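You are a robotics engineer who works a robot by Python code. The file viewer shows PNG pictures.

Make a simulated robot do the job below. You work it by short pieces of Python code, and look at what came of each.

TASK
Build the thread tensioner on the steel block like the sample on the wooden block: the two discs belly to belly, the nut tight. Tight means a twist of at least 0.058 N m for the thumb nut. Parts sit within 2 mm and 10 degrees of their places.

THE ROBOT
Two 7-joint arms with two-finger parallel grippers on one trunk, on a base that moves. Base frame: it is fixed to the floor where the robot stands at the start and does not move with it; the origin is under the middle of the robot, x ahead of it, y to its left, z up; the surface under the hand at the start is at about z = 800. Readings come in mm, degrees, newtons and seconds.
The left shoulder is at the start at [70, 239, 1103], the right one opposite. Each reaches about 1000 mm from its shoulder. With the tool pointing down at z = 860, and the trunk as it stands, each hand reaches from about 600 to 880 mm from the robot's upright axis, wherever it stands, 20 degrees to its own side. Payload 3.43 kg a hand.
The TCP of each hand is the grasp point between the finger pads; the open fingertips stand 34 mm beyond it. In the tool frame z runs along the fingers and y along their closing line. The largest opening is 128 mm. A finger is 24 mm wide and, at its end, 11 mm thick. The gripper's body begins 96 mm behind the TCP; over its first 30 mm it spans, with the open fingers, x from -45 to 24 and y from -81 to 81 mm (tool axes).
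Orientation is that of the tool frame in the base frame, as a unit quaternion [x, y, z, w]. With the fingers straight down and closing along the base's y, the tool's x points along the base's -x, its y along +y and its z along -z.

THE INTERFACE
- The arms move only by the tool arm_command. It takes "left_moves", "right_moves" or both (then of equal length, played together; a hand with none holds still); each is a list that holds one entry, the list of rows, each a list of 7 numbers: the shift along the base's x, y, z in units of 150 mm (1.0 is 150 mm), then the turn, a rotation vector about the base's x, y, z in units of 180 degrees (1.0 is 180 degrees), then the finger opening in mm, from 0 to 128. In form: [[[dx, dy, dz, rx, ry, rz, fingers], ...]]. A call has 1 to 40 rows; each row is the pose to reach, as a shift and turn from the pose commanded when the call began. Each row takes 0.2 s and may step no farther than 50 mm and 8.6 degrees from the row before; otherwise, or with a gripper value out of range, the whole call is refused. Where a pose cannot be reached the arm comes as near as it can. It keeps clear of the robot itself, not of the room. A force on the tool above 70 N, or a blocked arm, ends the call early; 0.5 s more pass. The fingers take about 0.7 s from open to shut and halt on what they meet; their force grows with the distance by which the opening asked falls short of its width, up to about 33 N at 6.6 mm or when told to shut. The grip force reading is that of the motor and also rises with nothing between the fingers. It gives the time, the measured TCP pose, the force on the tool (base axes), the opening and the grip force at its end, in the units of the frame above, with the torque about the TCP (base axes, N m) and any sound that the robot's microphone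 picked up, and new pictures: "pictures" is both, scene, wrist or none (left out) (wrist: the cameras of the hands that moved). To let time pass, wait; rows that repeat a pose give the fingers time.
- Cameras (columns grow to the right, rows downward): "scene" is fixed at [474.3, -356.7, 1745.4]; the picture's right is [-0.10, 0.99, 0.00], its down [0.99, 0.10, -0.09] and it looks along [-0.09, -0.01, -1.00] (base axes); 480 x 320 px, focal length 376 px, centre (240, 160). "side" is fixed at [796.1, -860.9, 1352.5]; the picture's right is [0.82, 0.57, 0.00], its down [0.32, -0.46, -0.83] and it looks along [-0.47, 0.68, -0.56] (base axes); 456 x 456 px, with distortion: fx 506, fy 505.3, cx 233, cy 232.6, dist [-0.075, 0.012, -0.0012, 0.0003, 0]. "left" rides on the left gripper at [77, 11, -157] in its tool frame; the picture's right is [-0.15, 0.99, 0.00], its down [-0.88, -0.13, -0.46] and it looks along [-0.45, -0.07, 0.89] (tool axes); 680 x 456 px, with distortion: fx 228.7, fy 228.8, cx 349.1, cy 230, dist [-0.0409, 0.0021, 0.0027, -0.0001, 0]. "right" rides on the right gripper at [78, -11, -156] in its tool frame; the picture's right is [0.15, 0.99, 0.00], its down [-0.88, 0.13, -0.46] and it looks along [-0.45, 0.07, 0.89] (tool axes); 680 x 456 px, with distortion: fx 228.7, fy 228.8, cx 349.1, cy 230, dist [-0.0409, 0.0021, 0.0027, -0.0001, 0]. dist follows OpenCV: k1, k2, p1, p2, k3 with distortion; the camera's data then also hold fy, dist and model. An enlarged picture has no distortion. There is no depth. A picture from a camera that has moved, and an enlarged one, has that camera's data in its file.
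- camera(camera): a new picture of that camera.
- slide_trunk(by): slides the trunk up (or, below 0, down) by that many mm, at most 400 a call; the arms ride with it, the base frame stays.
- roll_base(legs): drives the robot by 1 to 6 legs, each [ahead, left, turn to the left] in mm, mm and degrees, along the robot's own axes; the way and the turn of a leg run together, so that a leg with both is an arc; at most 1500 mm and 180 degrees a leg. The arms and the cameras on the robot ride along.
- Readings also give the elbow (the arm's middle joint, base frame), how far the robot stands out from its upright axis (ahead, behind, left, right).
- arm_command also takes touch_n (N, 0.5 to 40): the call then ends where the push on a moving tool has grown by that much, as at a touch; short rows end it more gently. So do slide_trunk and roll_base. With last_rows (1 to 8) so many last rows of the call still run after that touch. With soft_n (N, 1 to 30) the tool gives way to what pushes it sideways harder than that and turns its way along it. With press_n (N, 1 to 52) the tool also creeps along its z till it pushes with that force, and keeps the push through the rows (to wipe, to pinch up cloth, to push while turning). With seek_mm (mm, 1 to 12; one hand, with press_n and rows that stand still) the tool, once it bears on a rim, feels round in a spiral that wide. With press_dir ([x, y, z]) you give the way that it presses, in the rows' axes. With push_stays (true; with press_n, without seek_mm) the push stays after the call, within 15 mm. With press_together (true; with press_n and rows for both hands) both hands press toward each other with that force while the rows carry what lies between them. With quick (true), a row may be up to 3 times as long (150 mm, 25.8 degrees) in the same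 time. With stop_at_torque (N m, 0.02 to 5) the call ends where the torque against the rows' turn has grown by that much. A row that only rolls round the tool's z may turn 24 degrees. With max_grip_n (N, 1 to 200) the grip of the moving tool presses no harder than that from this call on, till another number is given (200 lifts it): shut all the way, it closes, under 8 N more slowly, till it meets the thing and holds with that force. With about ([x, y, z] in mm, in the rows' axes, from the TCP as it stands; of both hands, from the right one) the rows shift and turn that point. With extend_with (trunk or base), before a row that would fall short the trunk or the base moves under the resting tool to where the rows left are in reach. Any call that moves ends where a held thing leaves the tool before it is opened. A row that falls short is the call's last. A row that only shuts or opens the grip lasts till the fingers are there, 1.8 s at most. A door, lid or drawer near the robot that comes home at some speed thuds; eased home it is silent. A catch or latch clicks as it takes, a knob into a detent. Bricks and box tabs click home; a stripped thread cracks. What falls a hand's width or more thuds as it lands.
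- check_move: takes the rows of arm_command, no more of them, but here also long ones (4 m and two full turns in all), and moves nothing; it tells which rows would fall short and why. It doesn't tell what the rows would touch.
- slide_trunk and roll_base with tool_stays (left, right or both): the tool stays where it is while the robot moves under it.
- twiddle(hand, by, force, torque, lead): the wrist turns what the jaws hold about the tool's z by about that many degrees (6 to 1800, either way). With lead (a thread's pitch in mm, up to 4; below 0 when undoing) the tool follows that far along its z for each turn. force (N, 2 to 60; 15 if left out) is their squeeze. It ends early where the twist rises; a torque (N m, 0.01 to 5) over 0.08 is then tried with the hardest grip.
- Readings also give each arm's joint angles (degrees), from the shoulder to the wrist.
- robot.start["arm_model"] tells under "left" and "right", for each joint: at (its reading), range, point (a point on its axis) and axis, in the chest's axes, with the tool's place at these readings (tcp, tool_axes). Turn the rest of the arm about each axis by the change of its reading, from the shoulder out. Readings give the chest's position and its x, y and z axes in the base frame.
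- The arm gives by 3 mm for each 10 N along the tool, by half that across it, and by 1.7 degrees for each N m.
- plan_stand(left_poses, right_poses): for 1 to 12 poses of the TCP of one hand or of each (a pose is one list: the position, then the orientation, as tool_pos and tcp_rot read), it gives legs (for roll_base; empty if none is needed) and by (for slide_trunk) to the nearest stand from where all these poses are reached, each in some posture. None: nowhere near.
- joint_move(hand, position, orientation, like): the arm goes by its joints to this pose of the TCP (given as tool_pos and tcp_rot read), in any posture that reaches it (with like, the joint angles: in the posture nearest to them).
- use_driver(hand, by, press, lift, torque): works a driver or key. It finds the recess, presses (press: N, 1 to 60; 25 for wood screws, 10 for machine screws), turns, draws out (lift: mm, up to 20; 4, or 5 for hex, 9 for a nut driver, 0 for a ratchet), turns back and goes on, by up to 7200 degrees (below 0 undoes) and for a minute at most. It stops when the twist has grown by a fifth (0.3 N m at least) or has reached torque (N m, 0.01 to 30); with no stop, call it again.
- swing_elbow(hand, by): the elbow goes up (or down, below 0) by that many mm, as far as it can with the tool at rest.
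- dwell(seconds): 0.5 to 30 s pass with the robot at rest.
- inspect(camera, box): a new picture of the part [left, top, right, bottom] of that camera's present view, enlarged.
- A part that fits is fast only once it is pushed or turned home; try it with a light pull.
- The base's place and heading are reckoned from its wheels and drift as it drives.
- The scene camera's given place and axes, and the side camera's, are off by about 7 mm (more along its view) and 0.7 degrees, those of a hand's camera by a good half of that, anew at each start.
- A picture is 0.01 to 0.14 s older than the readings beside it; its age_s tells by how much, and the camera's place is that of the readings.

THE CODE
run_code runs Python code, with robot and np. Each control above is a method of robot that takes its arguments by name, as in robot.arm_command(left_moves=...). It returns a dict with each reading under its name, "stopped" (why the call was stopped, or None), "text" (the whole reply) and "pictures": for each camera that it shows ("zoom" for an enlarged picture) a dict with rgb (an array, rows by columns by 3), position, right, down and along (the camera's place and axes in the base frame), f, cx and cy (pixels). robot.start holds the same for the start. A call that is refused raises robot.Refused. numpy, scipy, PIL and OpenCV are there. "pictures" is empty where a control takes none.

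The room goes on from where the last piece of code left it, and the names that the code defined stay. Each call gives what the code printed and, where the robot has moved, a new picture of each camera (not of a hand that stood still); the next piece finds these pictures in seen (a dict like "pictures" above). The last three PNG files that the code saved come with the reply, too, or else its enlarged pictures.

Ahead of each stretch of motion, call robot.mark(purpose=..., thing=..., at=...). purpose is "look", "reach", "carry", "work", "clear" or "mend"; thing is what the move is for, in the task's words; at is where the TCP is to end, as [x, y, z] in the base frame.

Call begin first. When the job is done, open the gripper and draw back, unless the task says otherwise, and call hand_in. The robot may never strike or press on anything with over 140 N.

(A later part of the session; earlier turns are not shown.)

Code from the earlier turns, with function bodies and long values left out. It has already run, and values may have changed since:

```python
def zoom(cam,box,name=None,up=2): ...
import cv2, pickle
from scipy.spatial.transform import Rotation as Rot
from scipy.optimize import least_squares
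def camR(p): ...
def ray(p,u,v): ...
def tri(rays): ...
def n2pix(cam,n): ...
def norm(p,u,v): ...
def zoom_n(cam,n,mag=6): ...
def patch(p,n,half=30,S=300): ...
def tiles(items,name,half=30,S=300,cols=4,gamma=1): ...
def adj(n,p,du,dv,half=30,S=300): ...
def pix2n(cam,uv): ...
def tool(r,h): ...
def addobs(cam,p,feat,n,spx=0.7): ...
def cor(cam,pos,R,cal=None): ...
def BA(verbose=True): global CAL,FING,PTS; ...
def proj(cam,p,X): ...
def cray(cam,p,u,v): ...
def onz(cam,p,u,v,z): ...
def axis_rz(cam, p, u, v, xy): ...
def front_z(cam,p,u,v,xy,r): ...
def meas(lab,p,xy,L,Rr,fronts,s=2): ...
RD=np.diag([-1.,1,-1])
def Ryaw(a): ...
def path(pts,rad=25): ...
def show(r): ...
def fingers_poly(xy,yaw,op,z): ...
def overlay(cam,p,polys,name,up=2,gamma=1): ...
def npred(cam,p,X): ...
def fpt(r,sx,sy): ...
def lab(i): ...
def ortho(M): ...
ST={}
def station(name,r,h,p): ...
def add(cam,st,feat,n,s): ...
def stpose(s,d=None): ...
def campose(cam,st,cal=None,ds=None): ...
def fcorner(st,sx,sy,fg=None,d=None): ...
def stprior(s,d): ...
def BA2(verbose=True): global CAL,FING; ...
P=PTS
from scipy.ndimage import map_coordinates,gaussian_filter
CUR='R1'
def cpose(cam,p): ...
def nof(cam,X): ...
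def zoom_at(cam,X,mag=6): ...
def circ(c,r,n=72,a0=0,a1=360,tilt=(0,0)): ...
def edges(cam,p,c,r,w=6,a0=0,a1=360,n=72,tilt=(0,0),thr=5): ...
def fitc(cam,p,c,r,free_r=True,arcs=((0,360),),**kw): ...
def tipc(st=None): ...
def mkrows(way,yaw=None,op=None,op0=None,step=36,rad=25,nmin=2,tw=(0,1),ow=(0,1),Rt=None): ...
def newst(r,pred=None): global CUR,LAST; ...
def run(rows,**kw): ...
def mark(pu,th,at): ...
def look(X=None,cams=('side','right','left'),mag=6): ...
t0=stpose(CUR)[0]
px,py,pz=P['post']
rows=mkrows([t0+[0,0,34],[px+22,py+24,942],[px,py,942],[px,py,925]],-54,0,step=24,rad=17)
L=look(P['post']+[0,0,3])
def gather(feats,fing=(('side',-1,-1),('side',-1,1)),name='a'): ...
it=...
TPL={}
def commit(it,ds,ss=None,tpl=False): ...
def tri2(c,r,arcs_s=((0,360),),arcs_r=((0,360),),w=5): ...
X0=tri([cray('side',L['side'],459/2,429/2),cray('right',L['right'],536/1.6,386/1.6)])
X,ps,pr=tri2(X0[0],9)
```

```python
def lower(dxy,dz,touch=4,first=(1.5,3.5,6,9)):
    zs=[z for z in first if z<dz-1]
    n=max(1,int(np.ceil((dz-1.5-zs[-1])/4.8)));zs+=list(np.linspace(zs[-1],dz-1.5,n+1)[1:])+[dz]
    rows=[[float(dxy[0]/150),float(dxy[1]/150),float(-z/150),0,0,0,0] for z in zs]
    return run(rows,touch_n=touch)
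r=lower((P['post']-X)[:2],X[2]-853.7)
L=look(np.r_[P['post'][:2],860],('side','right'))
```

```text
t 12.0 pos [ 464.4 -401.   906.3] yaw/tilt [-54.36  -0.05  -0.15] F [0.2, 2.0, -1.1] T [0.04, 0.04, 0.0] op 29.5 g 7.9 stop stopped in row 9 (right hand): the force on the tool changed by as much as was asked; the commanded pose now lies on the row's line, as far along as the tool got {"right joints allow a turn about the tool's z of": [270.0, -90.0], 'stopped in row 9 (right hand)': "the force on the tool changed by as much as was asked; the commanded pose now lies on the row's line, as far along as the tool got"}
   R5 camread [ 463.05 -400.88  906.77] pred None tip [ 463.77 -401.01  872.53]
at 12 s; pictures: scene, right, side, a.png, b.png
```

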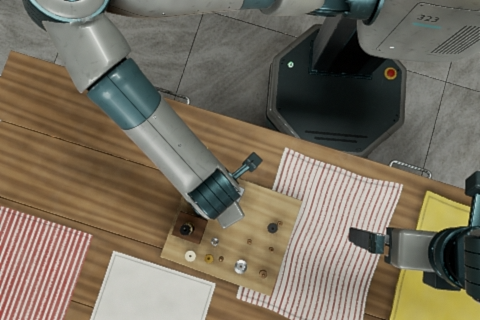

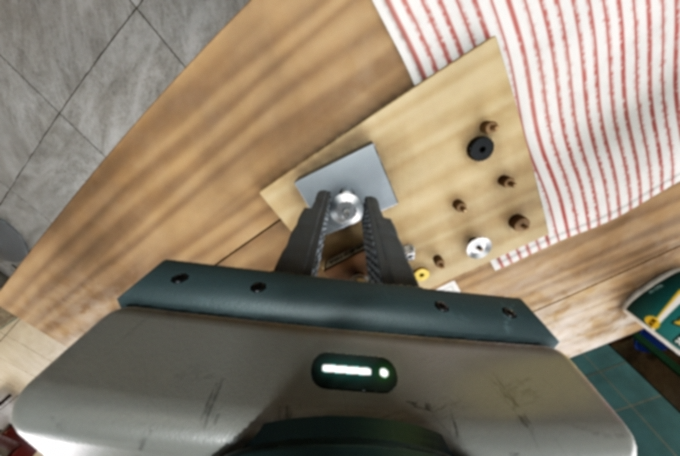

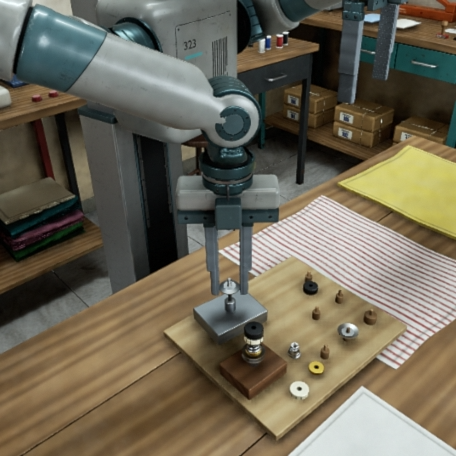

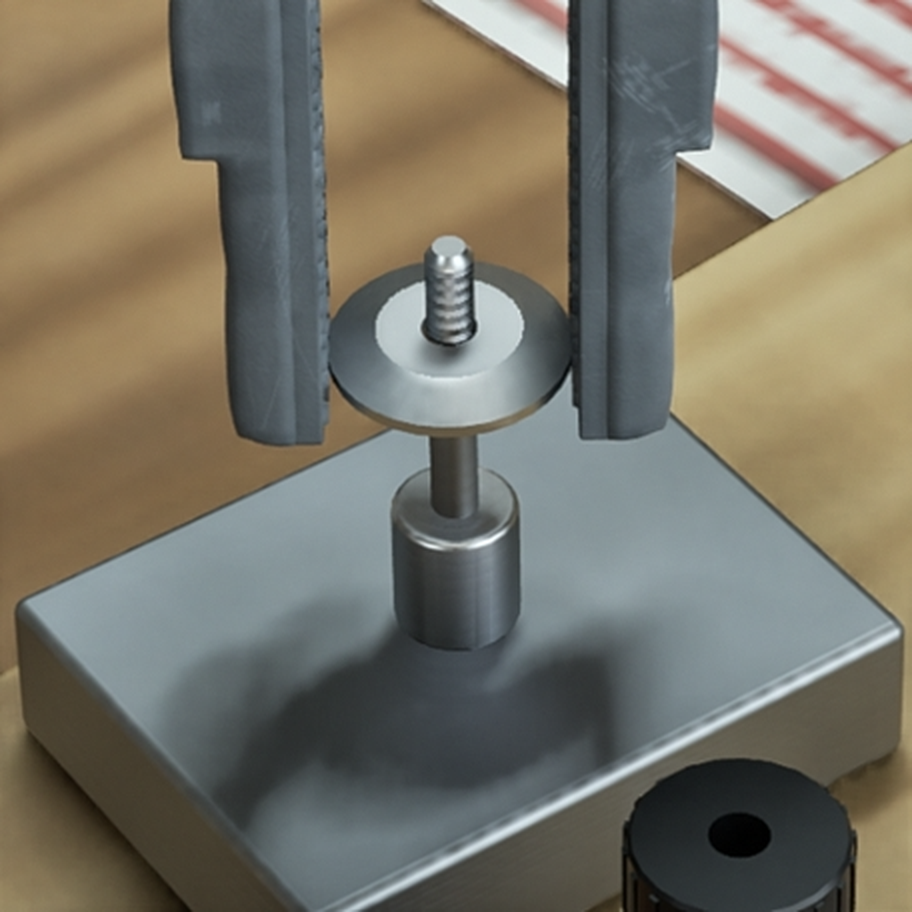

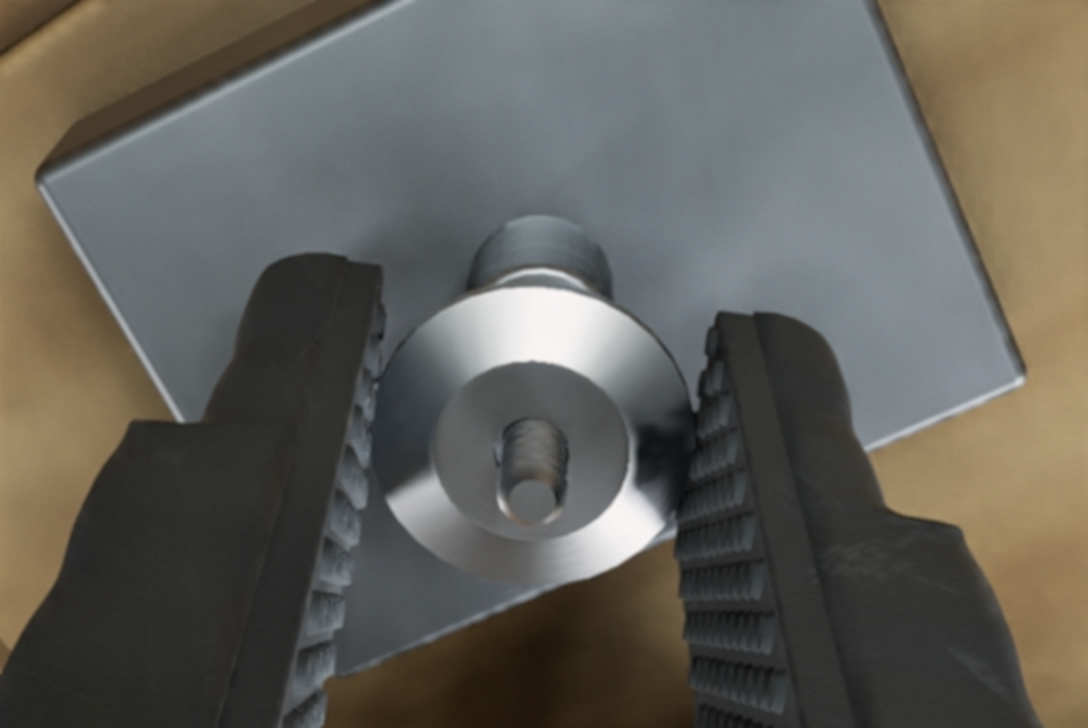

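```python
def match(key,p,n,h=14,sr=16):
    p0,n0=TPL[key];k=p['f']/p0['f']
    T,_=patch(p0,n0,h,2*h*4);I,s=patch(p,n,(h+sr)*k,2*(h+sr)*4)
    def gm(a):
        a=gaussian_filter(a.astype(np.float32),(2,2,0));gx=np.gradient(a,axis=1);gy=np.gradient(a,axis=0)
        return np.sqrt(np.sqrt((gx**2+gy**2).sum(2))).astype(np.float32)
    R=cv2.matchTemplate(gm(I),gm(T),cv2.TM_CCOEFF_NORMED);_,m,_,loc=cv2.minMaxLoc(R)
    return n+(np.array(loc)-sr*4)/s/p['f'],m
def solve_st(obs):
    def res(d):
        r=[]
        for cam,f,n,s in obs:
            X=P[f] if isinstance(f,str) else fcorner(*f,None,d)
            pos,R=campose(cam,CUR,None,{CUR:d});q=R@(X-pos);r+=list((q[:2]/q[2]-n)/s)
        return np.array(r+stprior(CUR,d))
    s=least_squares(res,ST[CUR]['d'],x_scale='jac',loss='cauchy',f_scale=2);ST[CUR]['d']=s.x
    print('res',np.round(np.linalg.norm(s.fun[:2*len(obs)].reshape(-1,2),axis=1),1),'tcp',stpose(CUR)[0],'tip',tipc(),'ang',Rot.from_matrix(stpose(CUR)[1]@RD.T).as_euler('zyx',degrees=True))
def locate(feats=('peg1','peg2','peg3','peg4','pegA'),name='c'):
    it=gather(feats,name=None);obs=[];ms=[]
    for i in it:
        i[3],m=match((i[0],i[1] if isinstance(i[1],str) else i[1][1:]),i[2],i[3],h=14 if i[0]=='right' else 8);ms.append(m)
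        if m>.5: obs.append((i[0],i[1],i[3],.6/i[2]['f']))
    print('match',np.array(ms));solve_st(obs)
    if name: tiles([(str(i[:2]),i[2],i[3]) for i in it],name,S=200,cols=7,gamma=.7)
locate()
X0=stpose(CUR)[0]+stpose(CUR)[1]@[-1.4,0,25.4]
X,ps,pr=tri2(X0,9,arcs_s=((160,450),),arcs_r=((-20,270),))
print(P['post']-tipc())
```

```text
match [0.86 0.89 0.93 0.91 0.88 0.63 0.91]
res [ 0.6  0.9  0.   0.6  0.7 24.9  1.1] tcp [ 464.62 -400.88  905.78] tip [ 464.67 -400.96  871.78] ang [-54.36  -0.08  -0.14]
fit side [ 464.92 -401.44  880.38] r 9.13 n 72 med 0.095
fit right [ 465.35 -401.93  880.38] r 8.90 n 70 med 0.041
tri [ 465.22 -401.81  880.79] [np.float64(0.018531778927408607), np.float64(0.018531778927519706)] in tool [-1.04 -0.05 24.99] to post [-0.23  0.71 12.21]
[ 0.32 -0.14 21.22]
at 12 s; pictures: c.png
```

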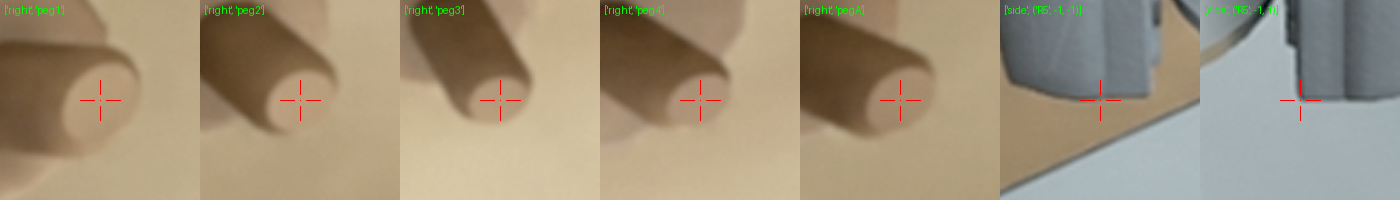

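```python
rows=[[-0.4/150,0.85/150,-z/150,0,0,0,0] for z in (1,4,8.5,13,17.5,21.5,24.5,26.3)]
r=run(rows,soft_n=2);print(r['text'][-300:])
locate()
L=look(np.r_[P['post'][:2],860],('side','right'))
```

```text
t 14.0 pos [ 464.7 -399.1  880.4] yaw/tilt [-54.36  -0.15  -0.21] F [-0.1, -0.1, 0.2] T [0.0, 0.01, 0.01] op 29.5 g 7.8 stop None {"right joints allow a turn about the tool's z of": [260.0, -90.0]}
   R6 camread [ 463.27 -400.92  881.69] pred None tip [ 464.06 -400.12  847.05]
ht joints allow a turn about the tool's z of: [260.0, -90.0]
trunk travel left (down, up): [-583.0, 357.0]
robot x, y, heading: [-0.6, -3.2, 0.2]
stands out: [569.0, 299.0, 306.0, 690.0]
chest position: [4.4, -1.8, 1101.7]
chest axes: [[1.0, 0.0, -0.0037], [0.0, 1.0, 0.0019], [0.0037, -0.0019, 1.0]]
match [0.66 0.71 0.79 0.8  0.65 0.62 0.72]
res [ 0.3  3.9  0.3  0.3  2.2 27.9  0.8] tcp [ 464.1  -400.25  881.08] tip [ 464.17 -400.39  847.08] ang [-54.56  -0.11  -0.23]
at 14 s; pictures: scene, right, side, c.png, a.png, b.png
```

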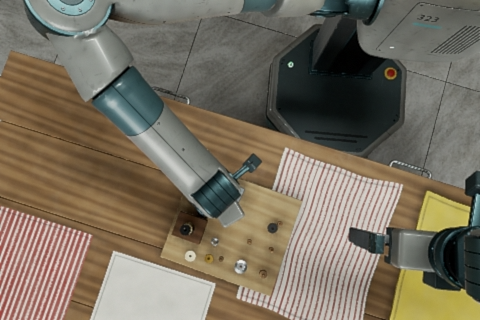

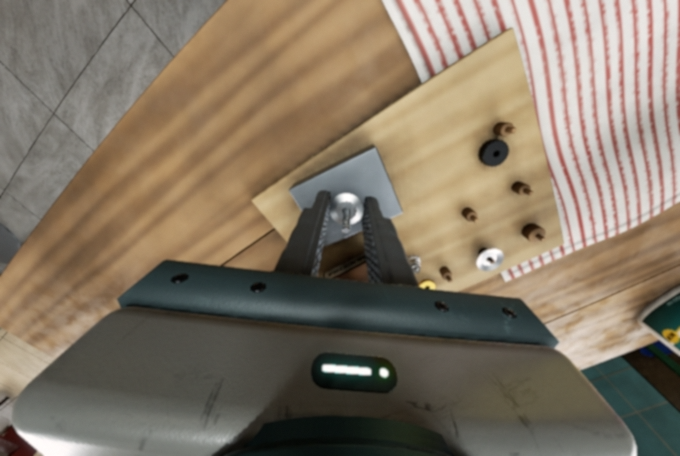

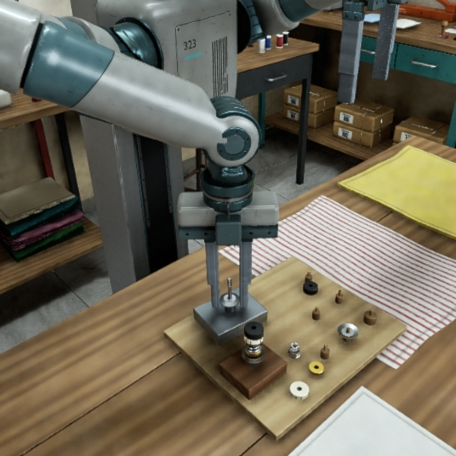

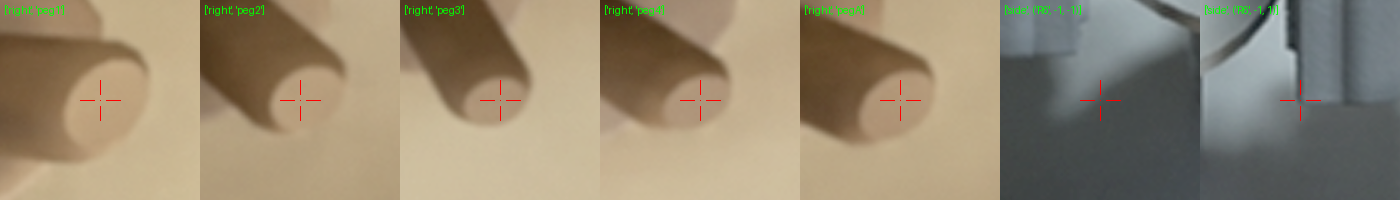

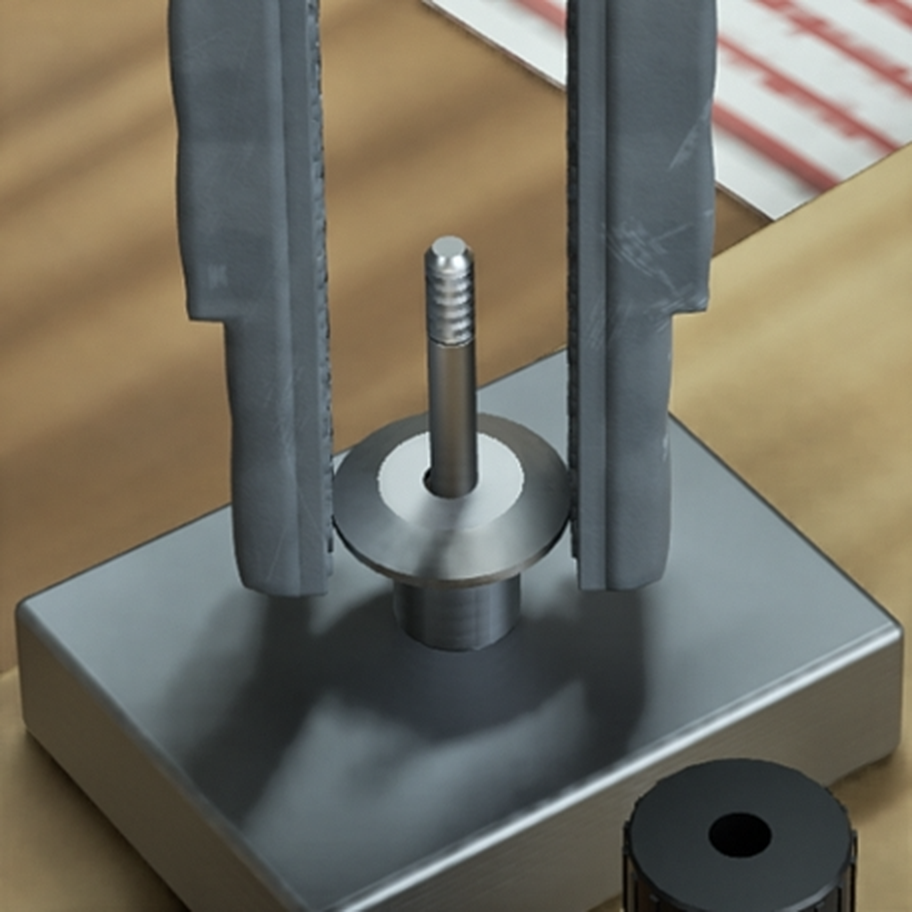

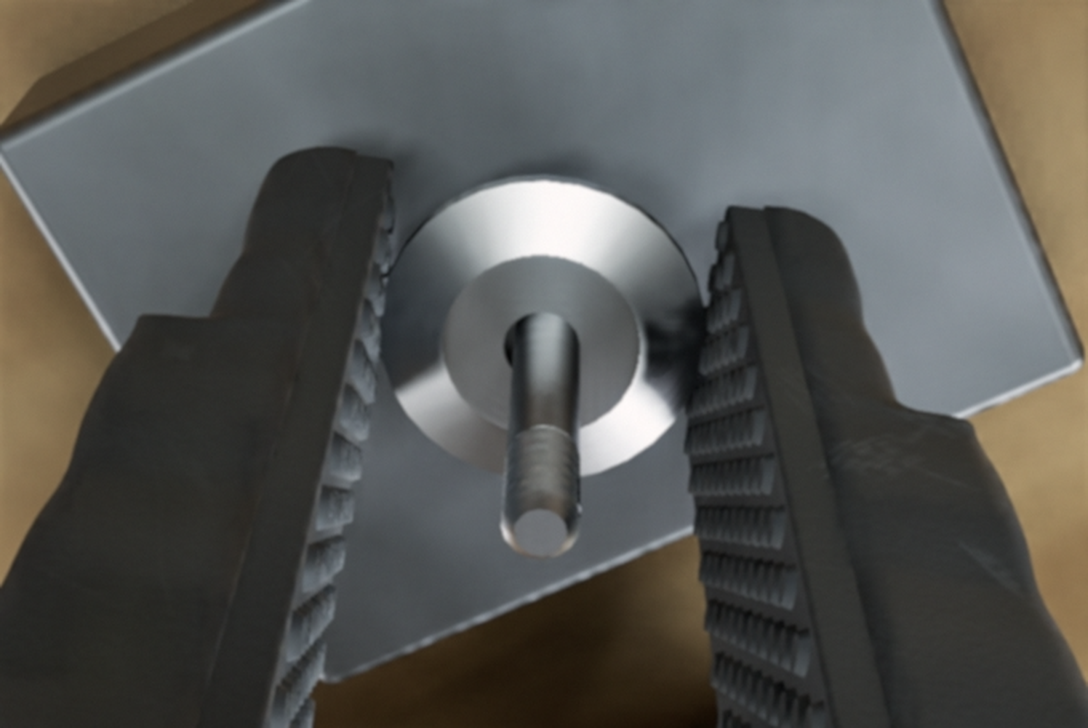

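```python
run([[0.1/150,0.1/150,-1.2/150,0,0,0,0],[0.1/150,0.1/150,-2.3/150,0,0,0,0]])
px,py,pz=P['post']
mark('clear','lower disc',[px,py,940])
run([[0,0,0,0,0,0,42]])
b=P['pegB']
mark('reach','upper disc',[b[0],b[1],859.6])
t0=stpose(CUR)[0]
rows=mkrows([[t0[0],t0[1],950],[b[0]-30,b[1]-12,935],[b[0],b[1],915],[b[0],b[1],876]],-54,42,step=30,rad=22)
run(rows)
L=look(b,('side','right'))
cB=fitc('right',L['right'],np.r_[b[:2],830.2],15,w=12)
print(tipc())
p=zoom_at('side',np.r_[P['post'][:2],860]);overlay('side',p,[circ([px,py,853.5],9),circ([px,py,850.5],15)],'c')
```

```text
t 14.8 pos [ 463.6 -399.8  879.4] yaw/tilt [-54.36  -0.15  -0.21] F [-0.9, 0.3, 2.6] T [-0.03, 0.03, -0.01] op 29.5 g 7.2 stop None {"right joints allow a turn about the tool's z of": [260.0, -90.0]}
   R7 camread [ 463.42 -399.4   879.64] pred [ 464.2  -400.15  878.78] tip [ 463.81 -399.92  845.28]
t 15.4 pos [ 465.2 -399.7  877.2] yaw/tilt [-54.36   0.05  -0.1 ] F [0.2, 0.1, 0.6] T [-0.04, 0.02, -0.01] op 42.5 g 0.1 stop None {'left_mean force': [-0.21, -0.04, -0.1], 'right_mean force': [-0.14, -0.02, 1.22], "right joints allow a turn about the tool's z of": [260.0, -90.0]}
   R8 camread [ 464.77 -401.47  877.07] pred [ 463.74 -399.78  879.28] tip [ 465.   -400.66  843.14]
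t 18.6 pos [ 629.8 -341.2  875.9] yaw/tilt [-53.9  -0.2  -0.1] F [0.2, 0.0, 0.3] T [-0.01, 0.01, 0.02] op 42.5 g 0.1 stop None {"right joints allow a turn about the tool's z of": [260.0, -80.0]}
   R9 camread [ 629.1  -341.02  876.85] pred [ 630.06 -339.96  876.  ] tip [ 629.72 -340.76  842.25]
fit right [ 629.3  -341.06  830.2 ] r 15.07 n 91 med 0.023
[ 629.72 -340.76  842.25]
at 19 s; pictures: scene, right, side, a.png, b.png, c.png
```

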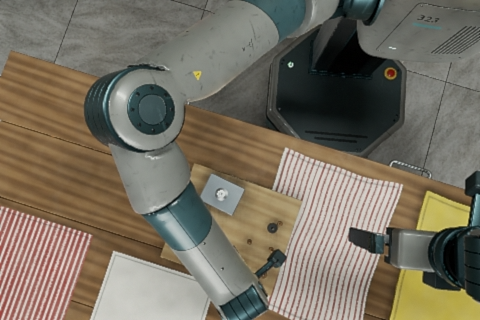

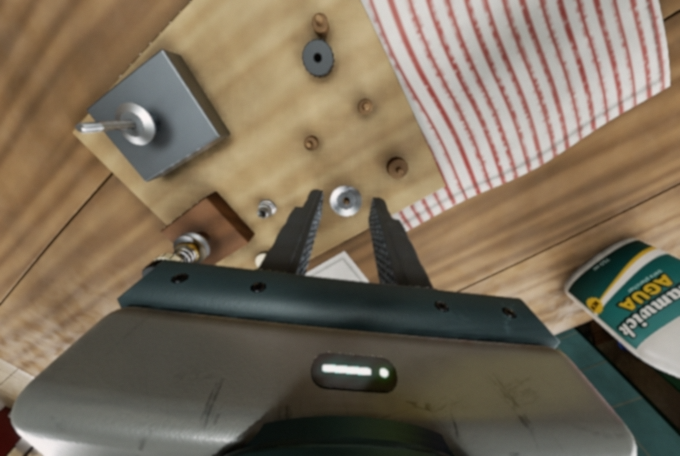

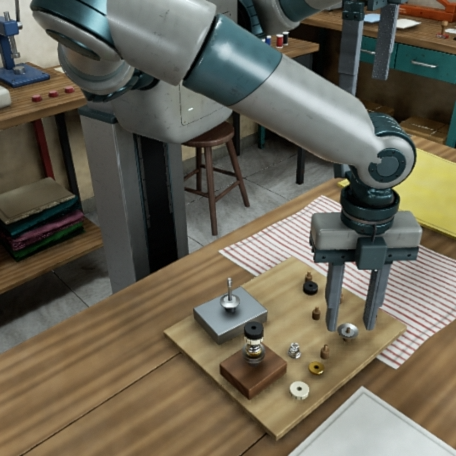

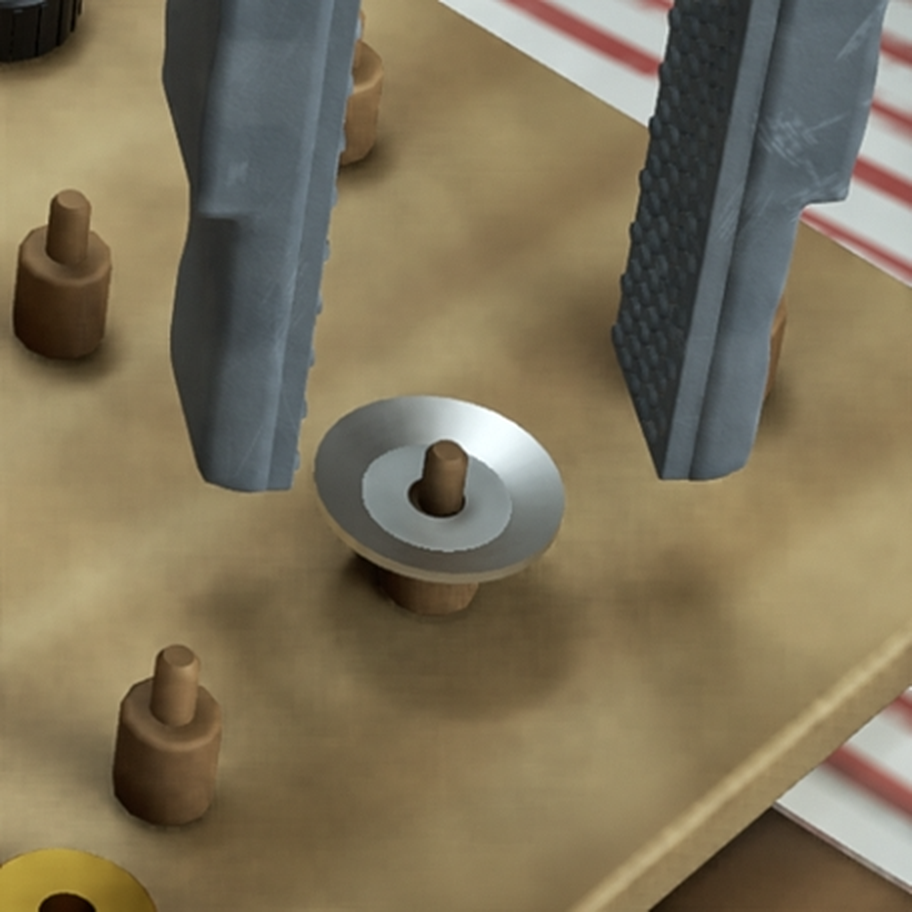

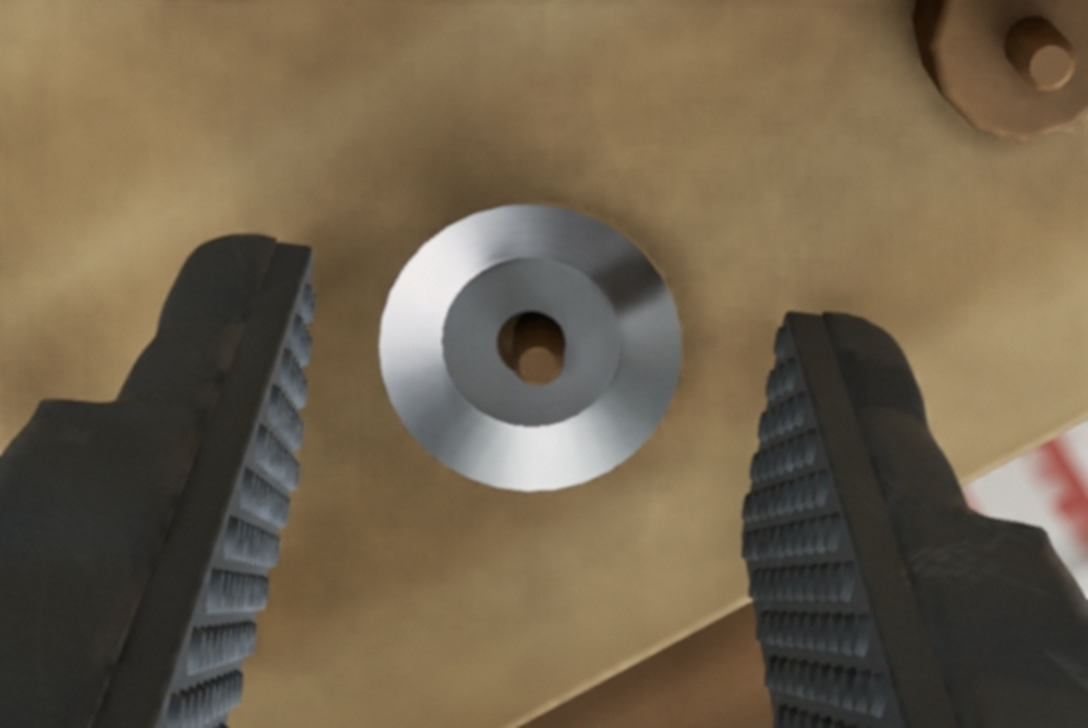

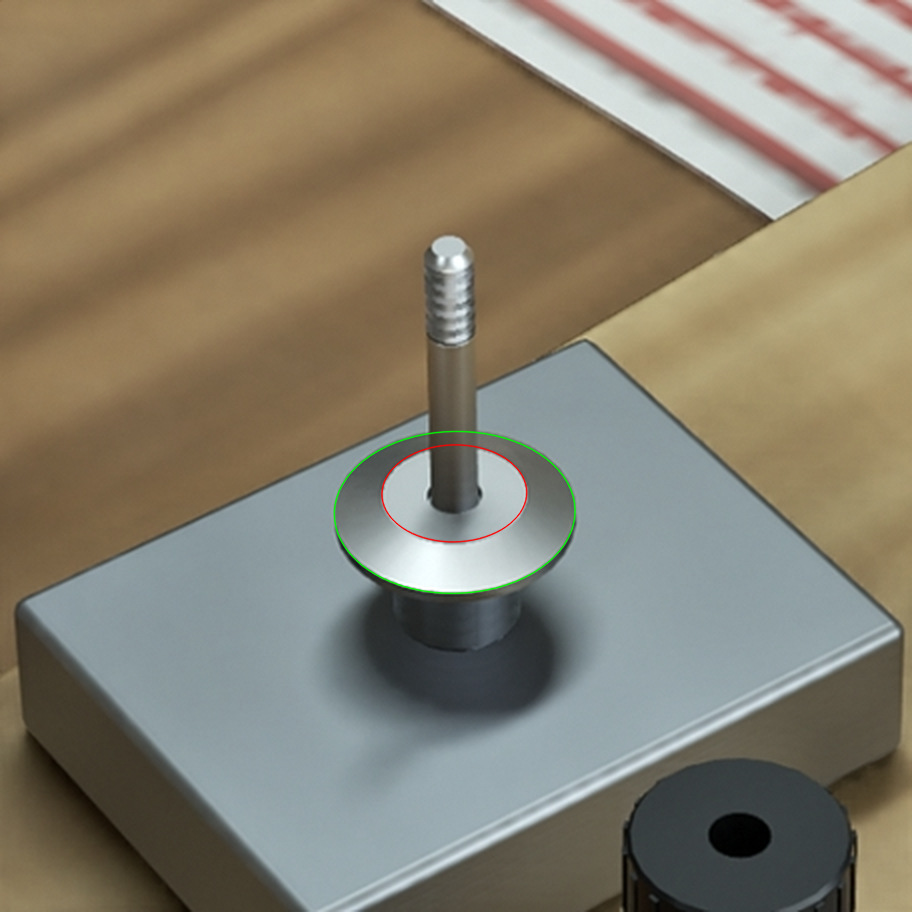

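```python
def manual(L,side,right):
    obs=[('side',(CUR,-1,s),norm(L['side'],u/2,v/2),.6/L['side']['f']) for s,(u,v) in side.items()]
    obs+=[('right',k,norm(L['right'],u/1.6,v/1.6),.7/L['right']['f']) for k,(u,v) in right.items()]
    return obs
solve_st(manual(L,{-1:(292,488),1:(663,478)},{'pegB':(537,364),'peg4':(1050,68)}))
cB=fitc('right',L['right'],np.r_[b[:2],830.2],15,w=12)
g=np.r_[(cB[:2]+b[:2])/2,825.6+34]
rows=mkrows([g],None,39,42,step=9)
rows.append(rows[-1][:6]+[0])
run(rows,max_grip_n=12)
L=look(cams=('side','right'))
```

```text
res [0.1 1.3 0.4 0.7] tcp [ 630.36 -340.54  876.39] tip [ 630.46 -340.59  842.39] ang [-53.78  -0.16  -0.09]
fit right [ 630.09 -340.94  830.2 ] r 15.08 n 91 med 0.032
t 20.8 pos [ 630.5 -340.   858.9] yaw/tilt [-53.9    0.15  -0.05] F [0.4, 0.9, 0.9] T [-0.03, 0.0, 0.02] op 29.4 g 9.4 stop None {"right joints allow a turn about the tool's z of": [260.0, -80.0]}
   R10 camread [ 629.78 -339.21  859.69] pred [ 630.08 -340.45  859.6 ] tip [ 630.1  -339.91  825.4 ]
at 21 s; pictures: scene, right, side, a.png, b.png
```

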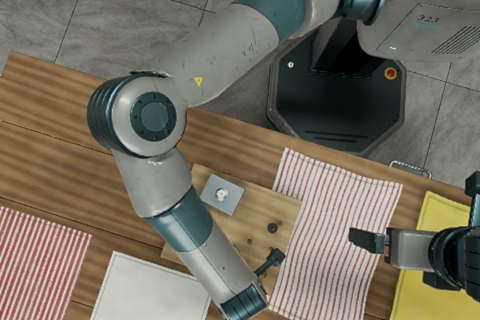

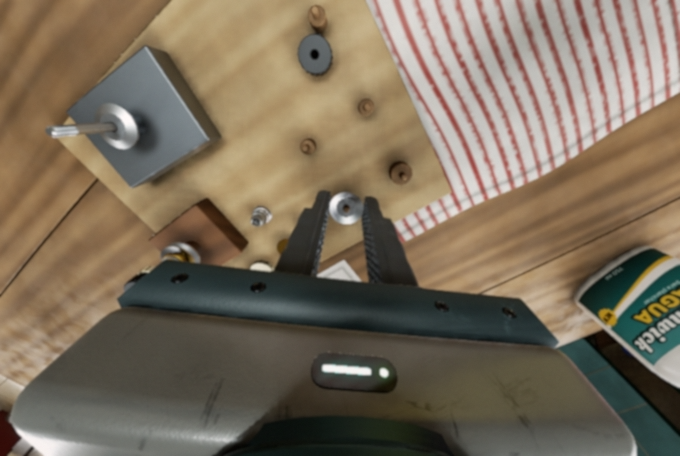

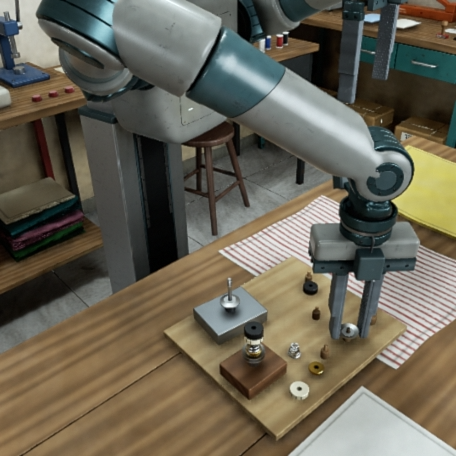

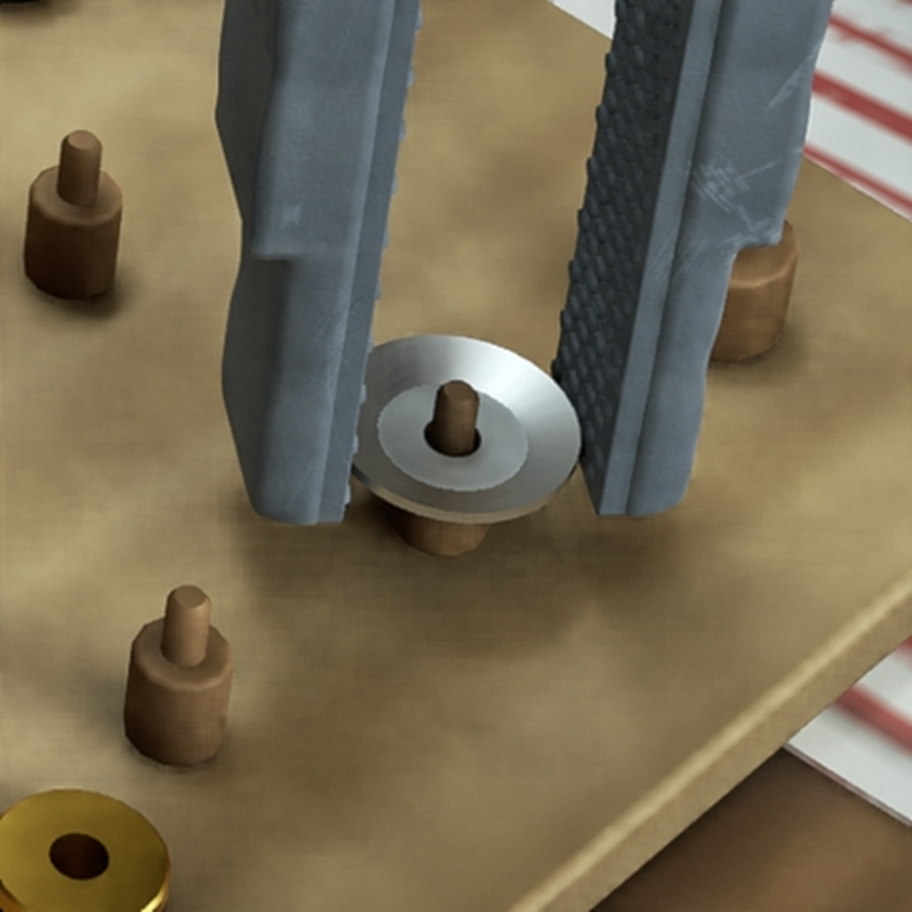

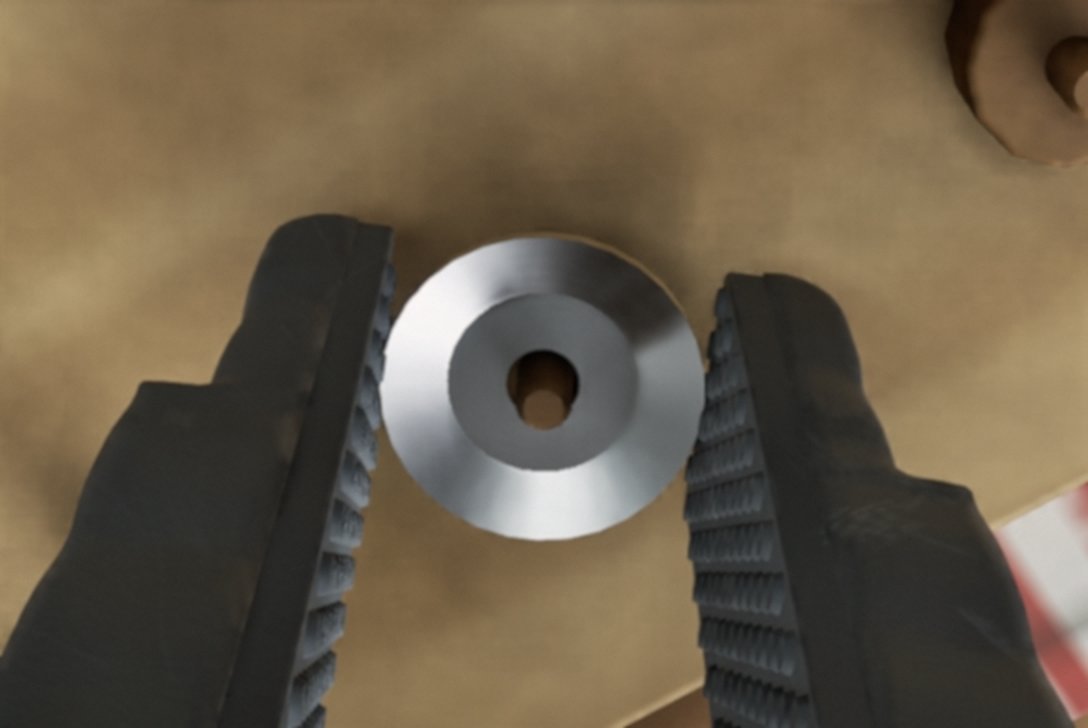

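```python
t0=stpose(CUR)[0]
mark('carry','upper disc',[px,py,887])
rows=mkrows([t0+[0,0,34],[px+32,py+12,944],[px,py,944],[px,py,930]],-54,0,step=24,rad=17)
run(rows)
locate(name=None)
L=look(P['post']+[0,0,3],('side','right'))
```

```text
t 24.0 pos [ 463.9 -399.6  929.6] yaw/tilt [-53.74   0.1   -0.2 ] F [-0.3, 0.0, -0.3] T [0.0, 0.01, 0.0] op 29.4 g 9.9 stop None {"right joints allow a turn about the tool's z of": [270.0, -90.0]}
   R11 camread [ 463.63 -400.92  929.33] pred [ 464.99 -401.11  930.  ] tip [ 464.12 -400.62  895.64]
match [0.95 0.95 0.98 0.96 0.96 0.96 0.94]
res [0.5 0.4 0.2 0.5 0.4 0.3 0.6] tcp [ 464.25 -401.18  930.  ] tip [ 464.19 -401.33  896.  ] ang [-53.9    0.09  -0.26]
at 24 s; pictures: scene, right, side, a.png, b.png
```

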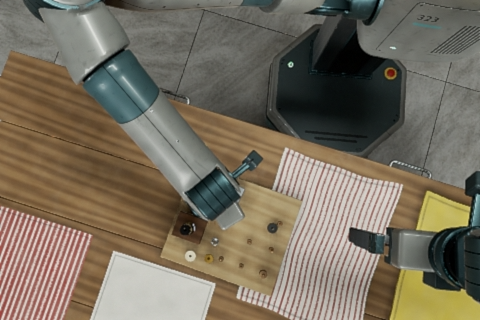

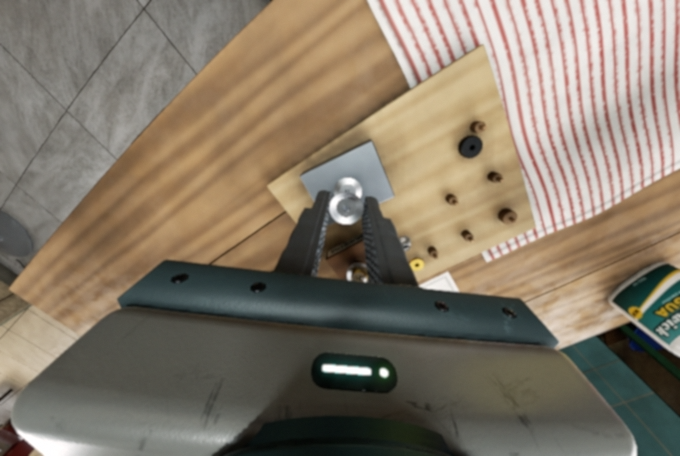

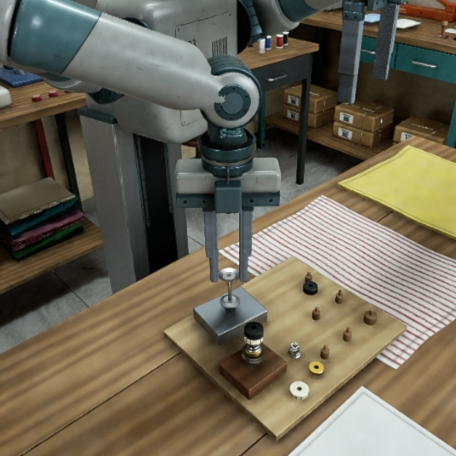

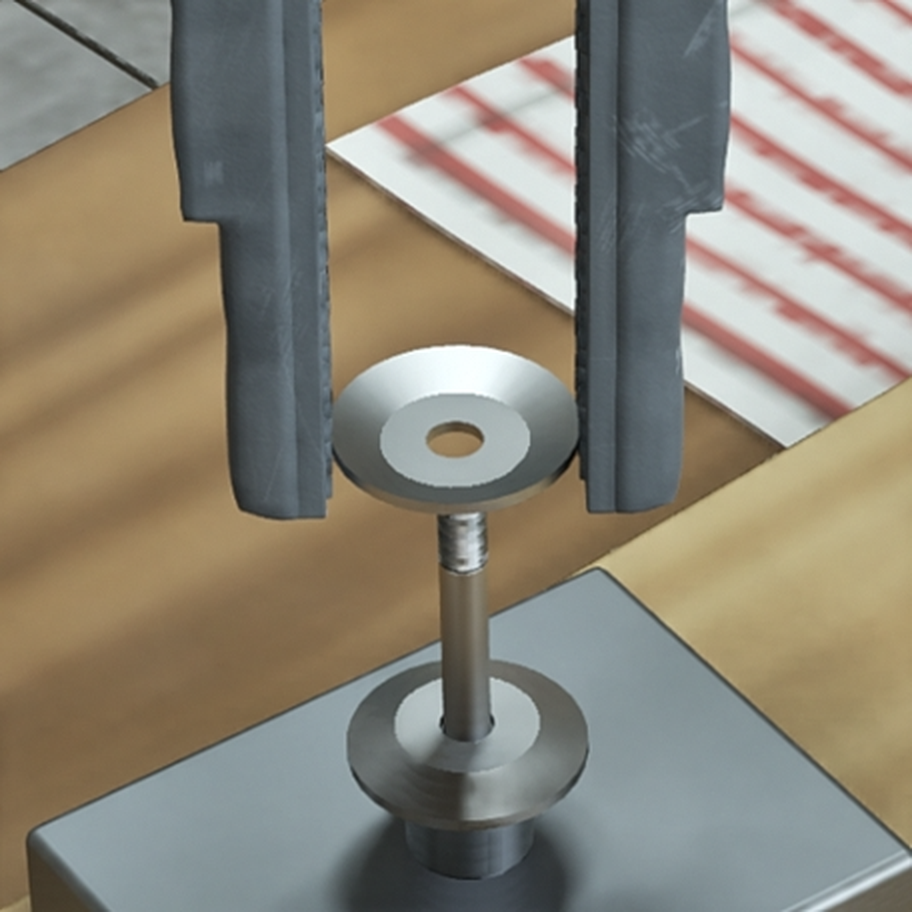

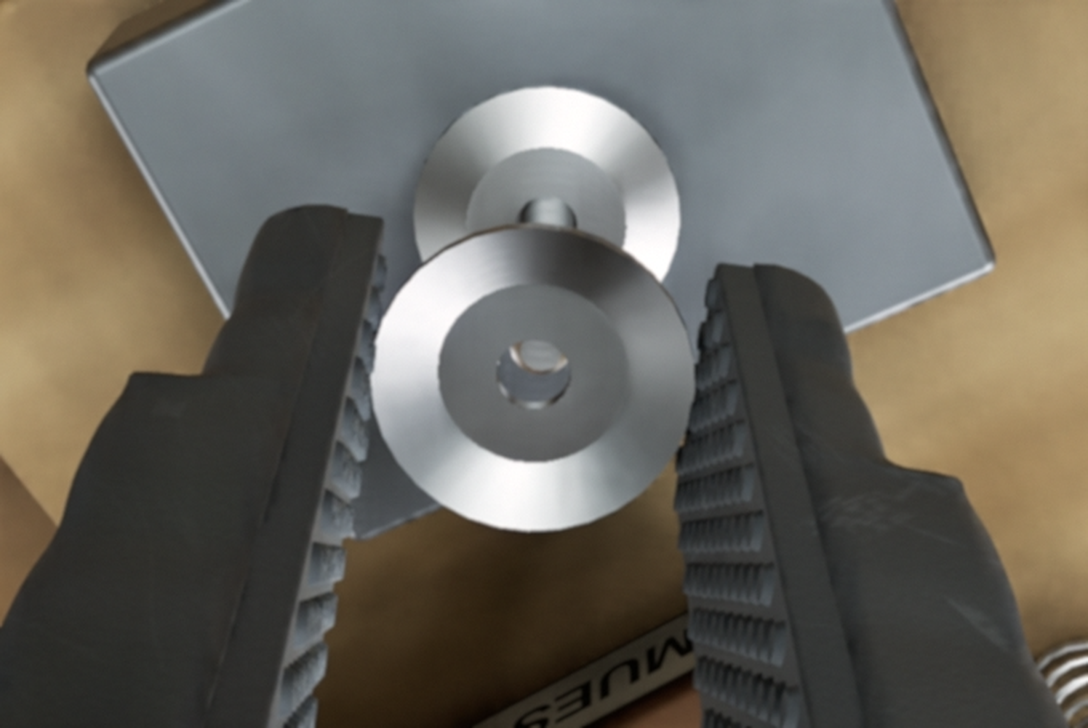

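```python
X0=tri([cray('side',L['side'],455/2,439/2),cray('right',L['right'],534/1.6,375/1.6)]);print(X0)
X,ps,pr=tri2(X0[0],9)
def lower(dxy,dz,touch=7,first=(0.8,2.2,4,6.5,10),soft=2):
    zs=[z for z in first if z<dz-2]
    n=max(1,int(np.ceil((dz-1.5-zs[-1])/4.8)));zs+=list(np.linspace(zs[-1],dz-1.5,n+1)[1:])+[dz]
    rows=[[float(dxy[0]/150),float(dxy[1]/150),float(-z/150),0,0,0,0] for z in zs]
    return run(rows,touch_n=touch,soft_n=soft)
d=(P['post']-X)[:2]
assert np.linalg.norm(d)<2
r=lower(d+[-0.1,0.2],X[2]-855.0)
L=look(np.r_[P['post'][:2],860],('side','right'))
```

```text
(array([ 464.56, -401.78,  898.65]), [np.float64(0.02275902459785409), np.float64(0.022759024597738105)])
fit side [ 464.61 -401.89  898.65] r 8.99 n 89 med 0.033
fit right [ 464.55 -401.79  898.65] r 8.96 n 80 med 0.017
tri [ 464.56 -401.82  898.58] [np.float64(0.0032875776906274696), np.float64(0.0032875776905951777)] in tool [-0.62  0.01 31.43] to post [ 0.43  0.71 -5.59]
t 27.0 pos [ 465.4 -399.5  887.5] yaw/tilt [-53.75   0.    -0.26] F [0.6, -0.2, 0.0] T [-0.03, 0.02, 0.0] op 29.4 g 9.6 stop None {"right joints allow a turn about the tool's z of": [270.0, -90.0]}
   R12 camread [ 463.23 -399.93  887.14] pred None tip [ 464.3  -399.85  853.32]
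at 27 s; pictures: scene, right, side, a.png, b.png
```

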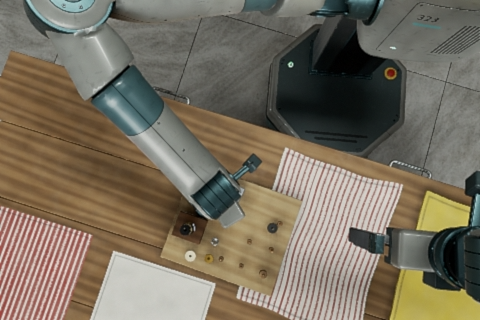

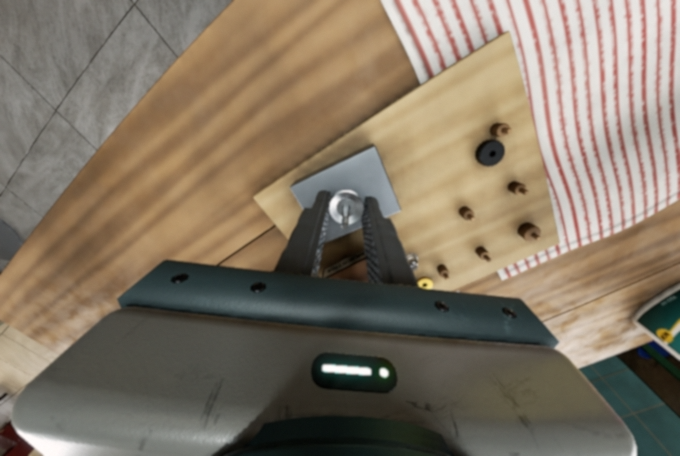

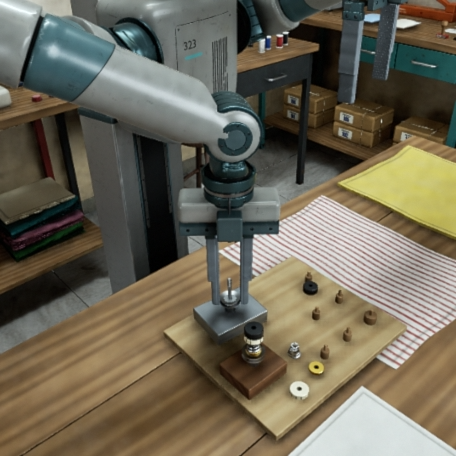

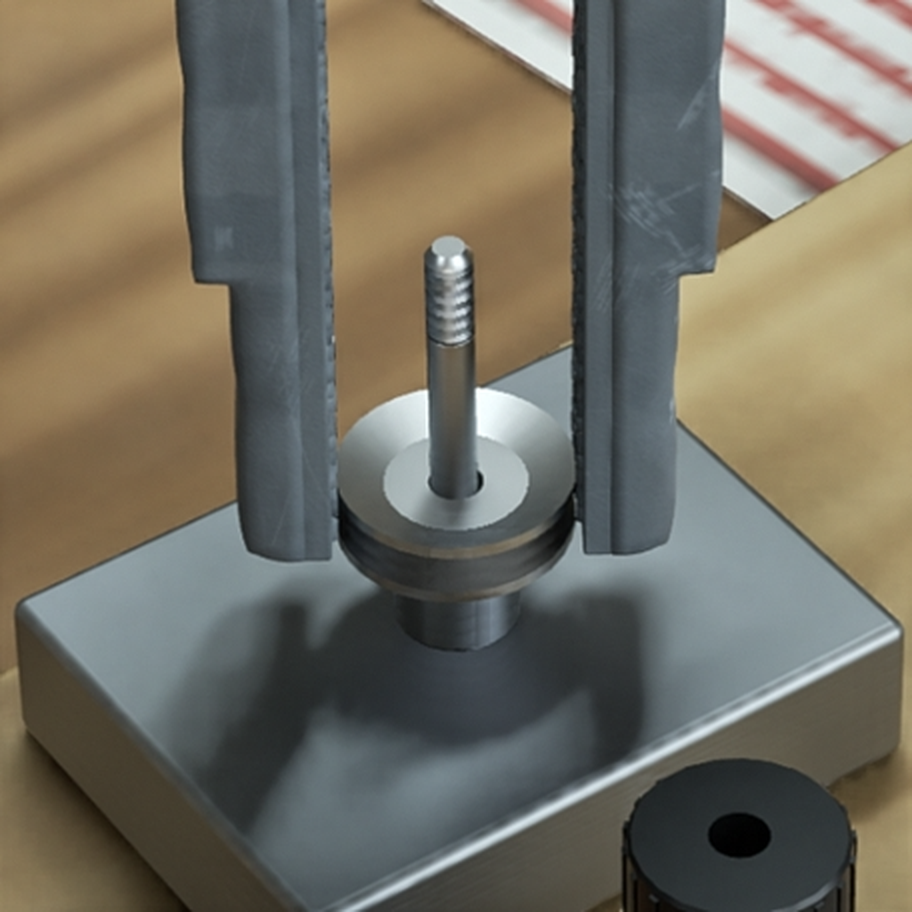

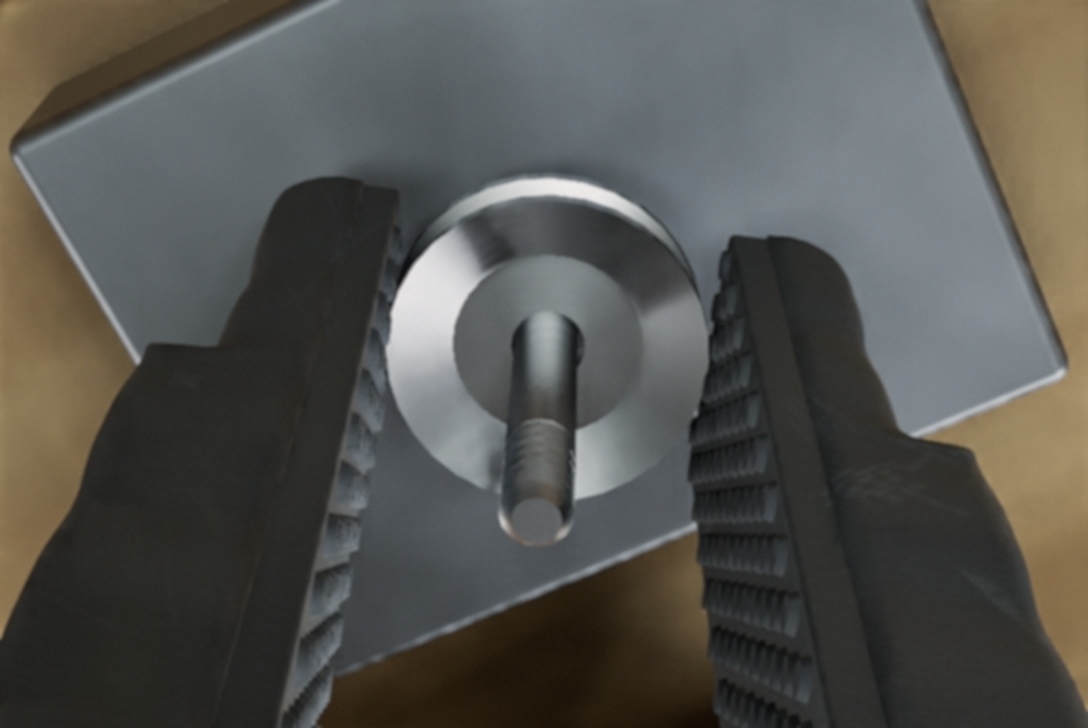

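```python
mark('clear','upper disc',[px,py,945])
run([[0,0,-0.6/150,0,0,0,0],[0,0,-0.6/150,0,0,0,40]])
y=P['yel']
mark('reach','brass washer',[y[0],y[1],849.3])
t0=stpose(CUR)[0]
rows=mkrows([[t0[0],t0[1],950],[y[0],y[1],940],[y[0],y[1],862]],-54,33,40,step=30,rad=30,ow=(.3,.7))
run(rows)
L=look(y+[0,0,4],('side','right'))
print(tipc())
p=zoom_at('side',np.r_[P['post'][:2],860]);overlay('side',p,[circ([px,py,855],9),circ([px,py,857.8],15)],'c')
```

```text
t 27.8 pos [ 465.3 -399.5  887.2] yaw/tilt [-53.74   0.1   -0.2 ] F [0.0, -0.7, -0.8] T [0.01, 0.0, 0.03] op 40.3 g 0.0 stop None {"right joints allow a turn about the tool's z of": [260.0, -90.0]}
   R13 camread [ 463.12 -399.88  886.85] pred [ 464.32 -399.71  886.72] tip [ 464.2  -399.81  852.92]
t 30.9 pos [ 619.7 -415.6  861.8] yaw/tilt [-54.   -0.1   0.2] F [0.1, -0.6, -0.1] T [-0.02, 0.02, -0.03] op 33.0 g 0.1 stop None {"right joints allow a turn about the tool's z of": [280.0, -80.0]}
   R14 camread [ 619.65 -417.55  861.71] pred [ 619.97 -417.89  862.  ] tip [ 619.83 -416.96  827.84]
[ 619.83 -416.96  827.84]
at 31 s; pictures: scene, right, side, a.png, b.png, c.png
```

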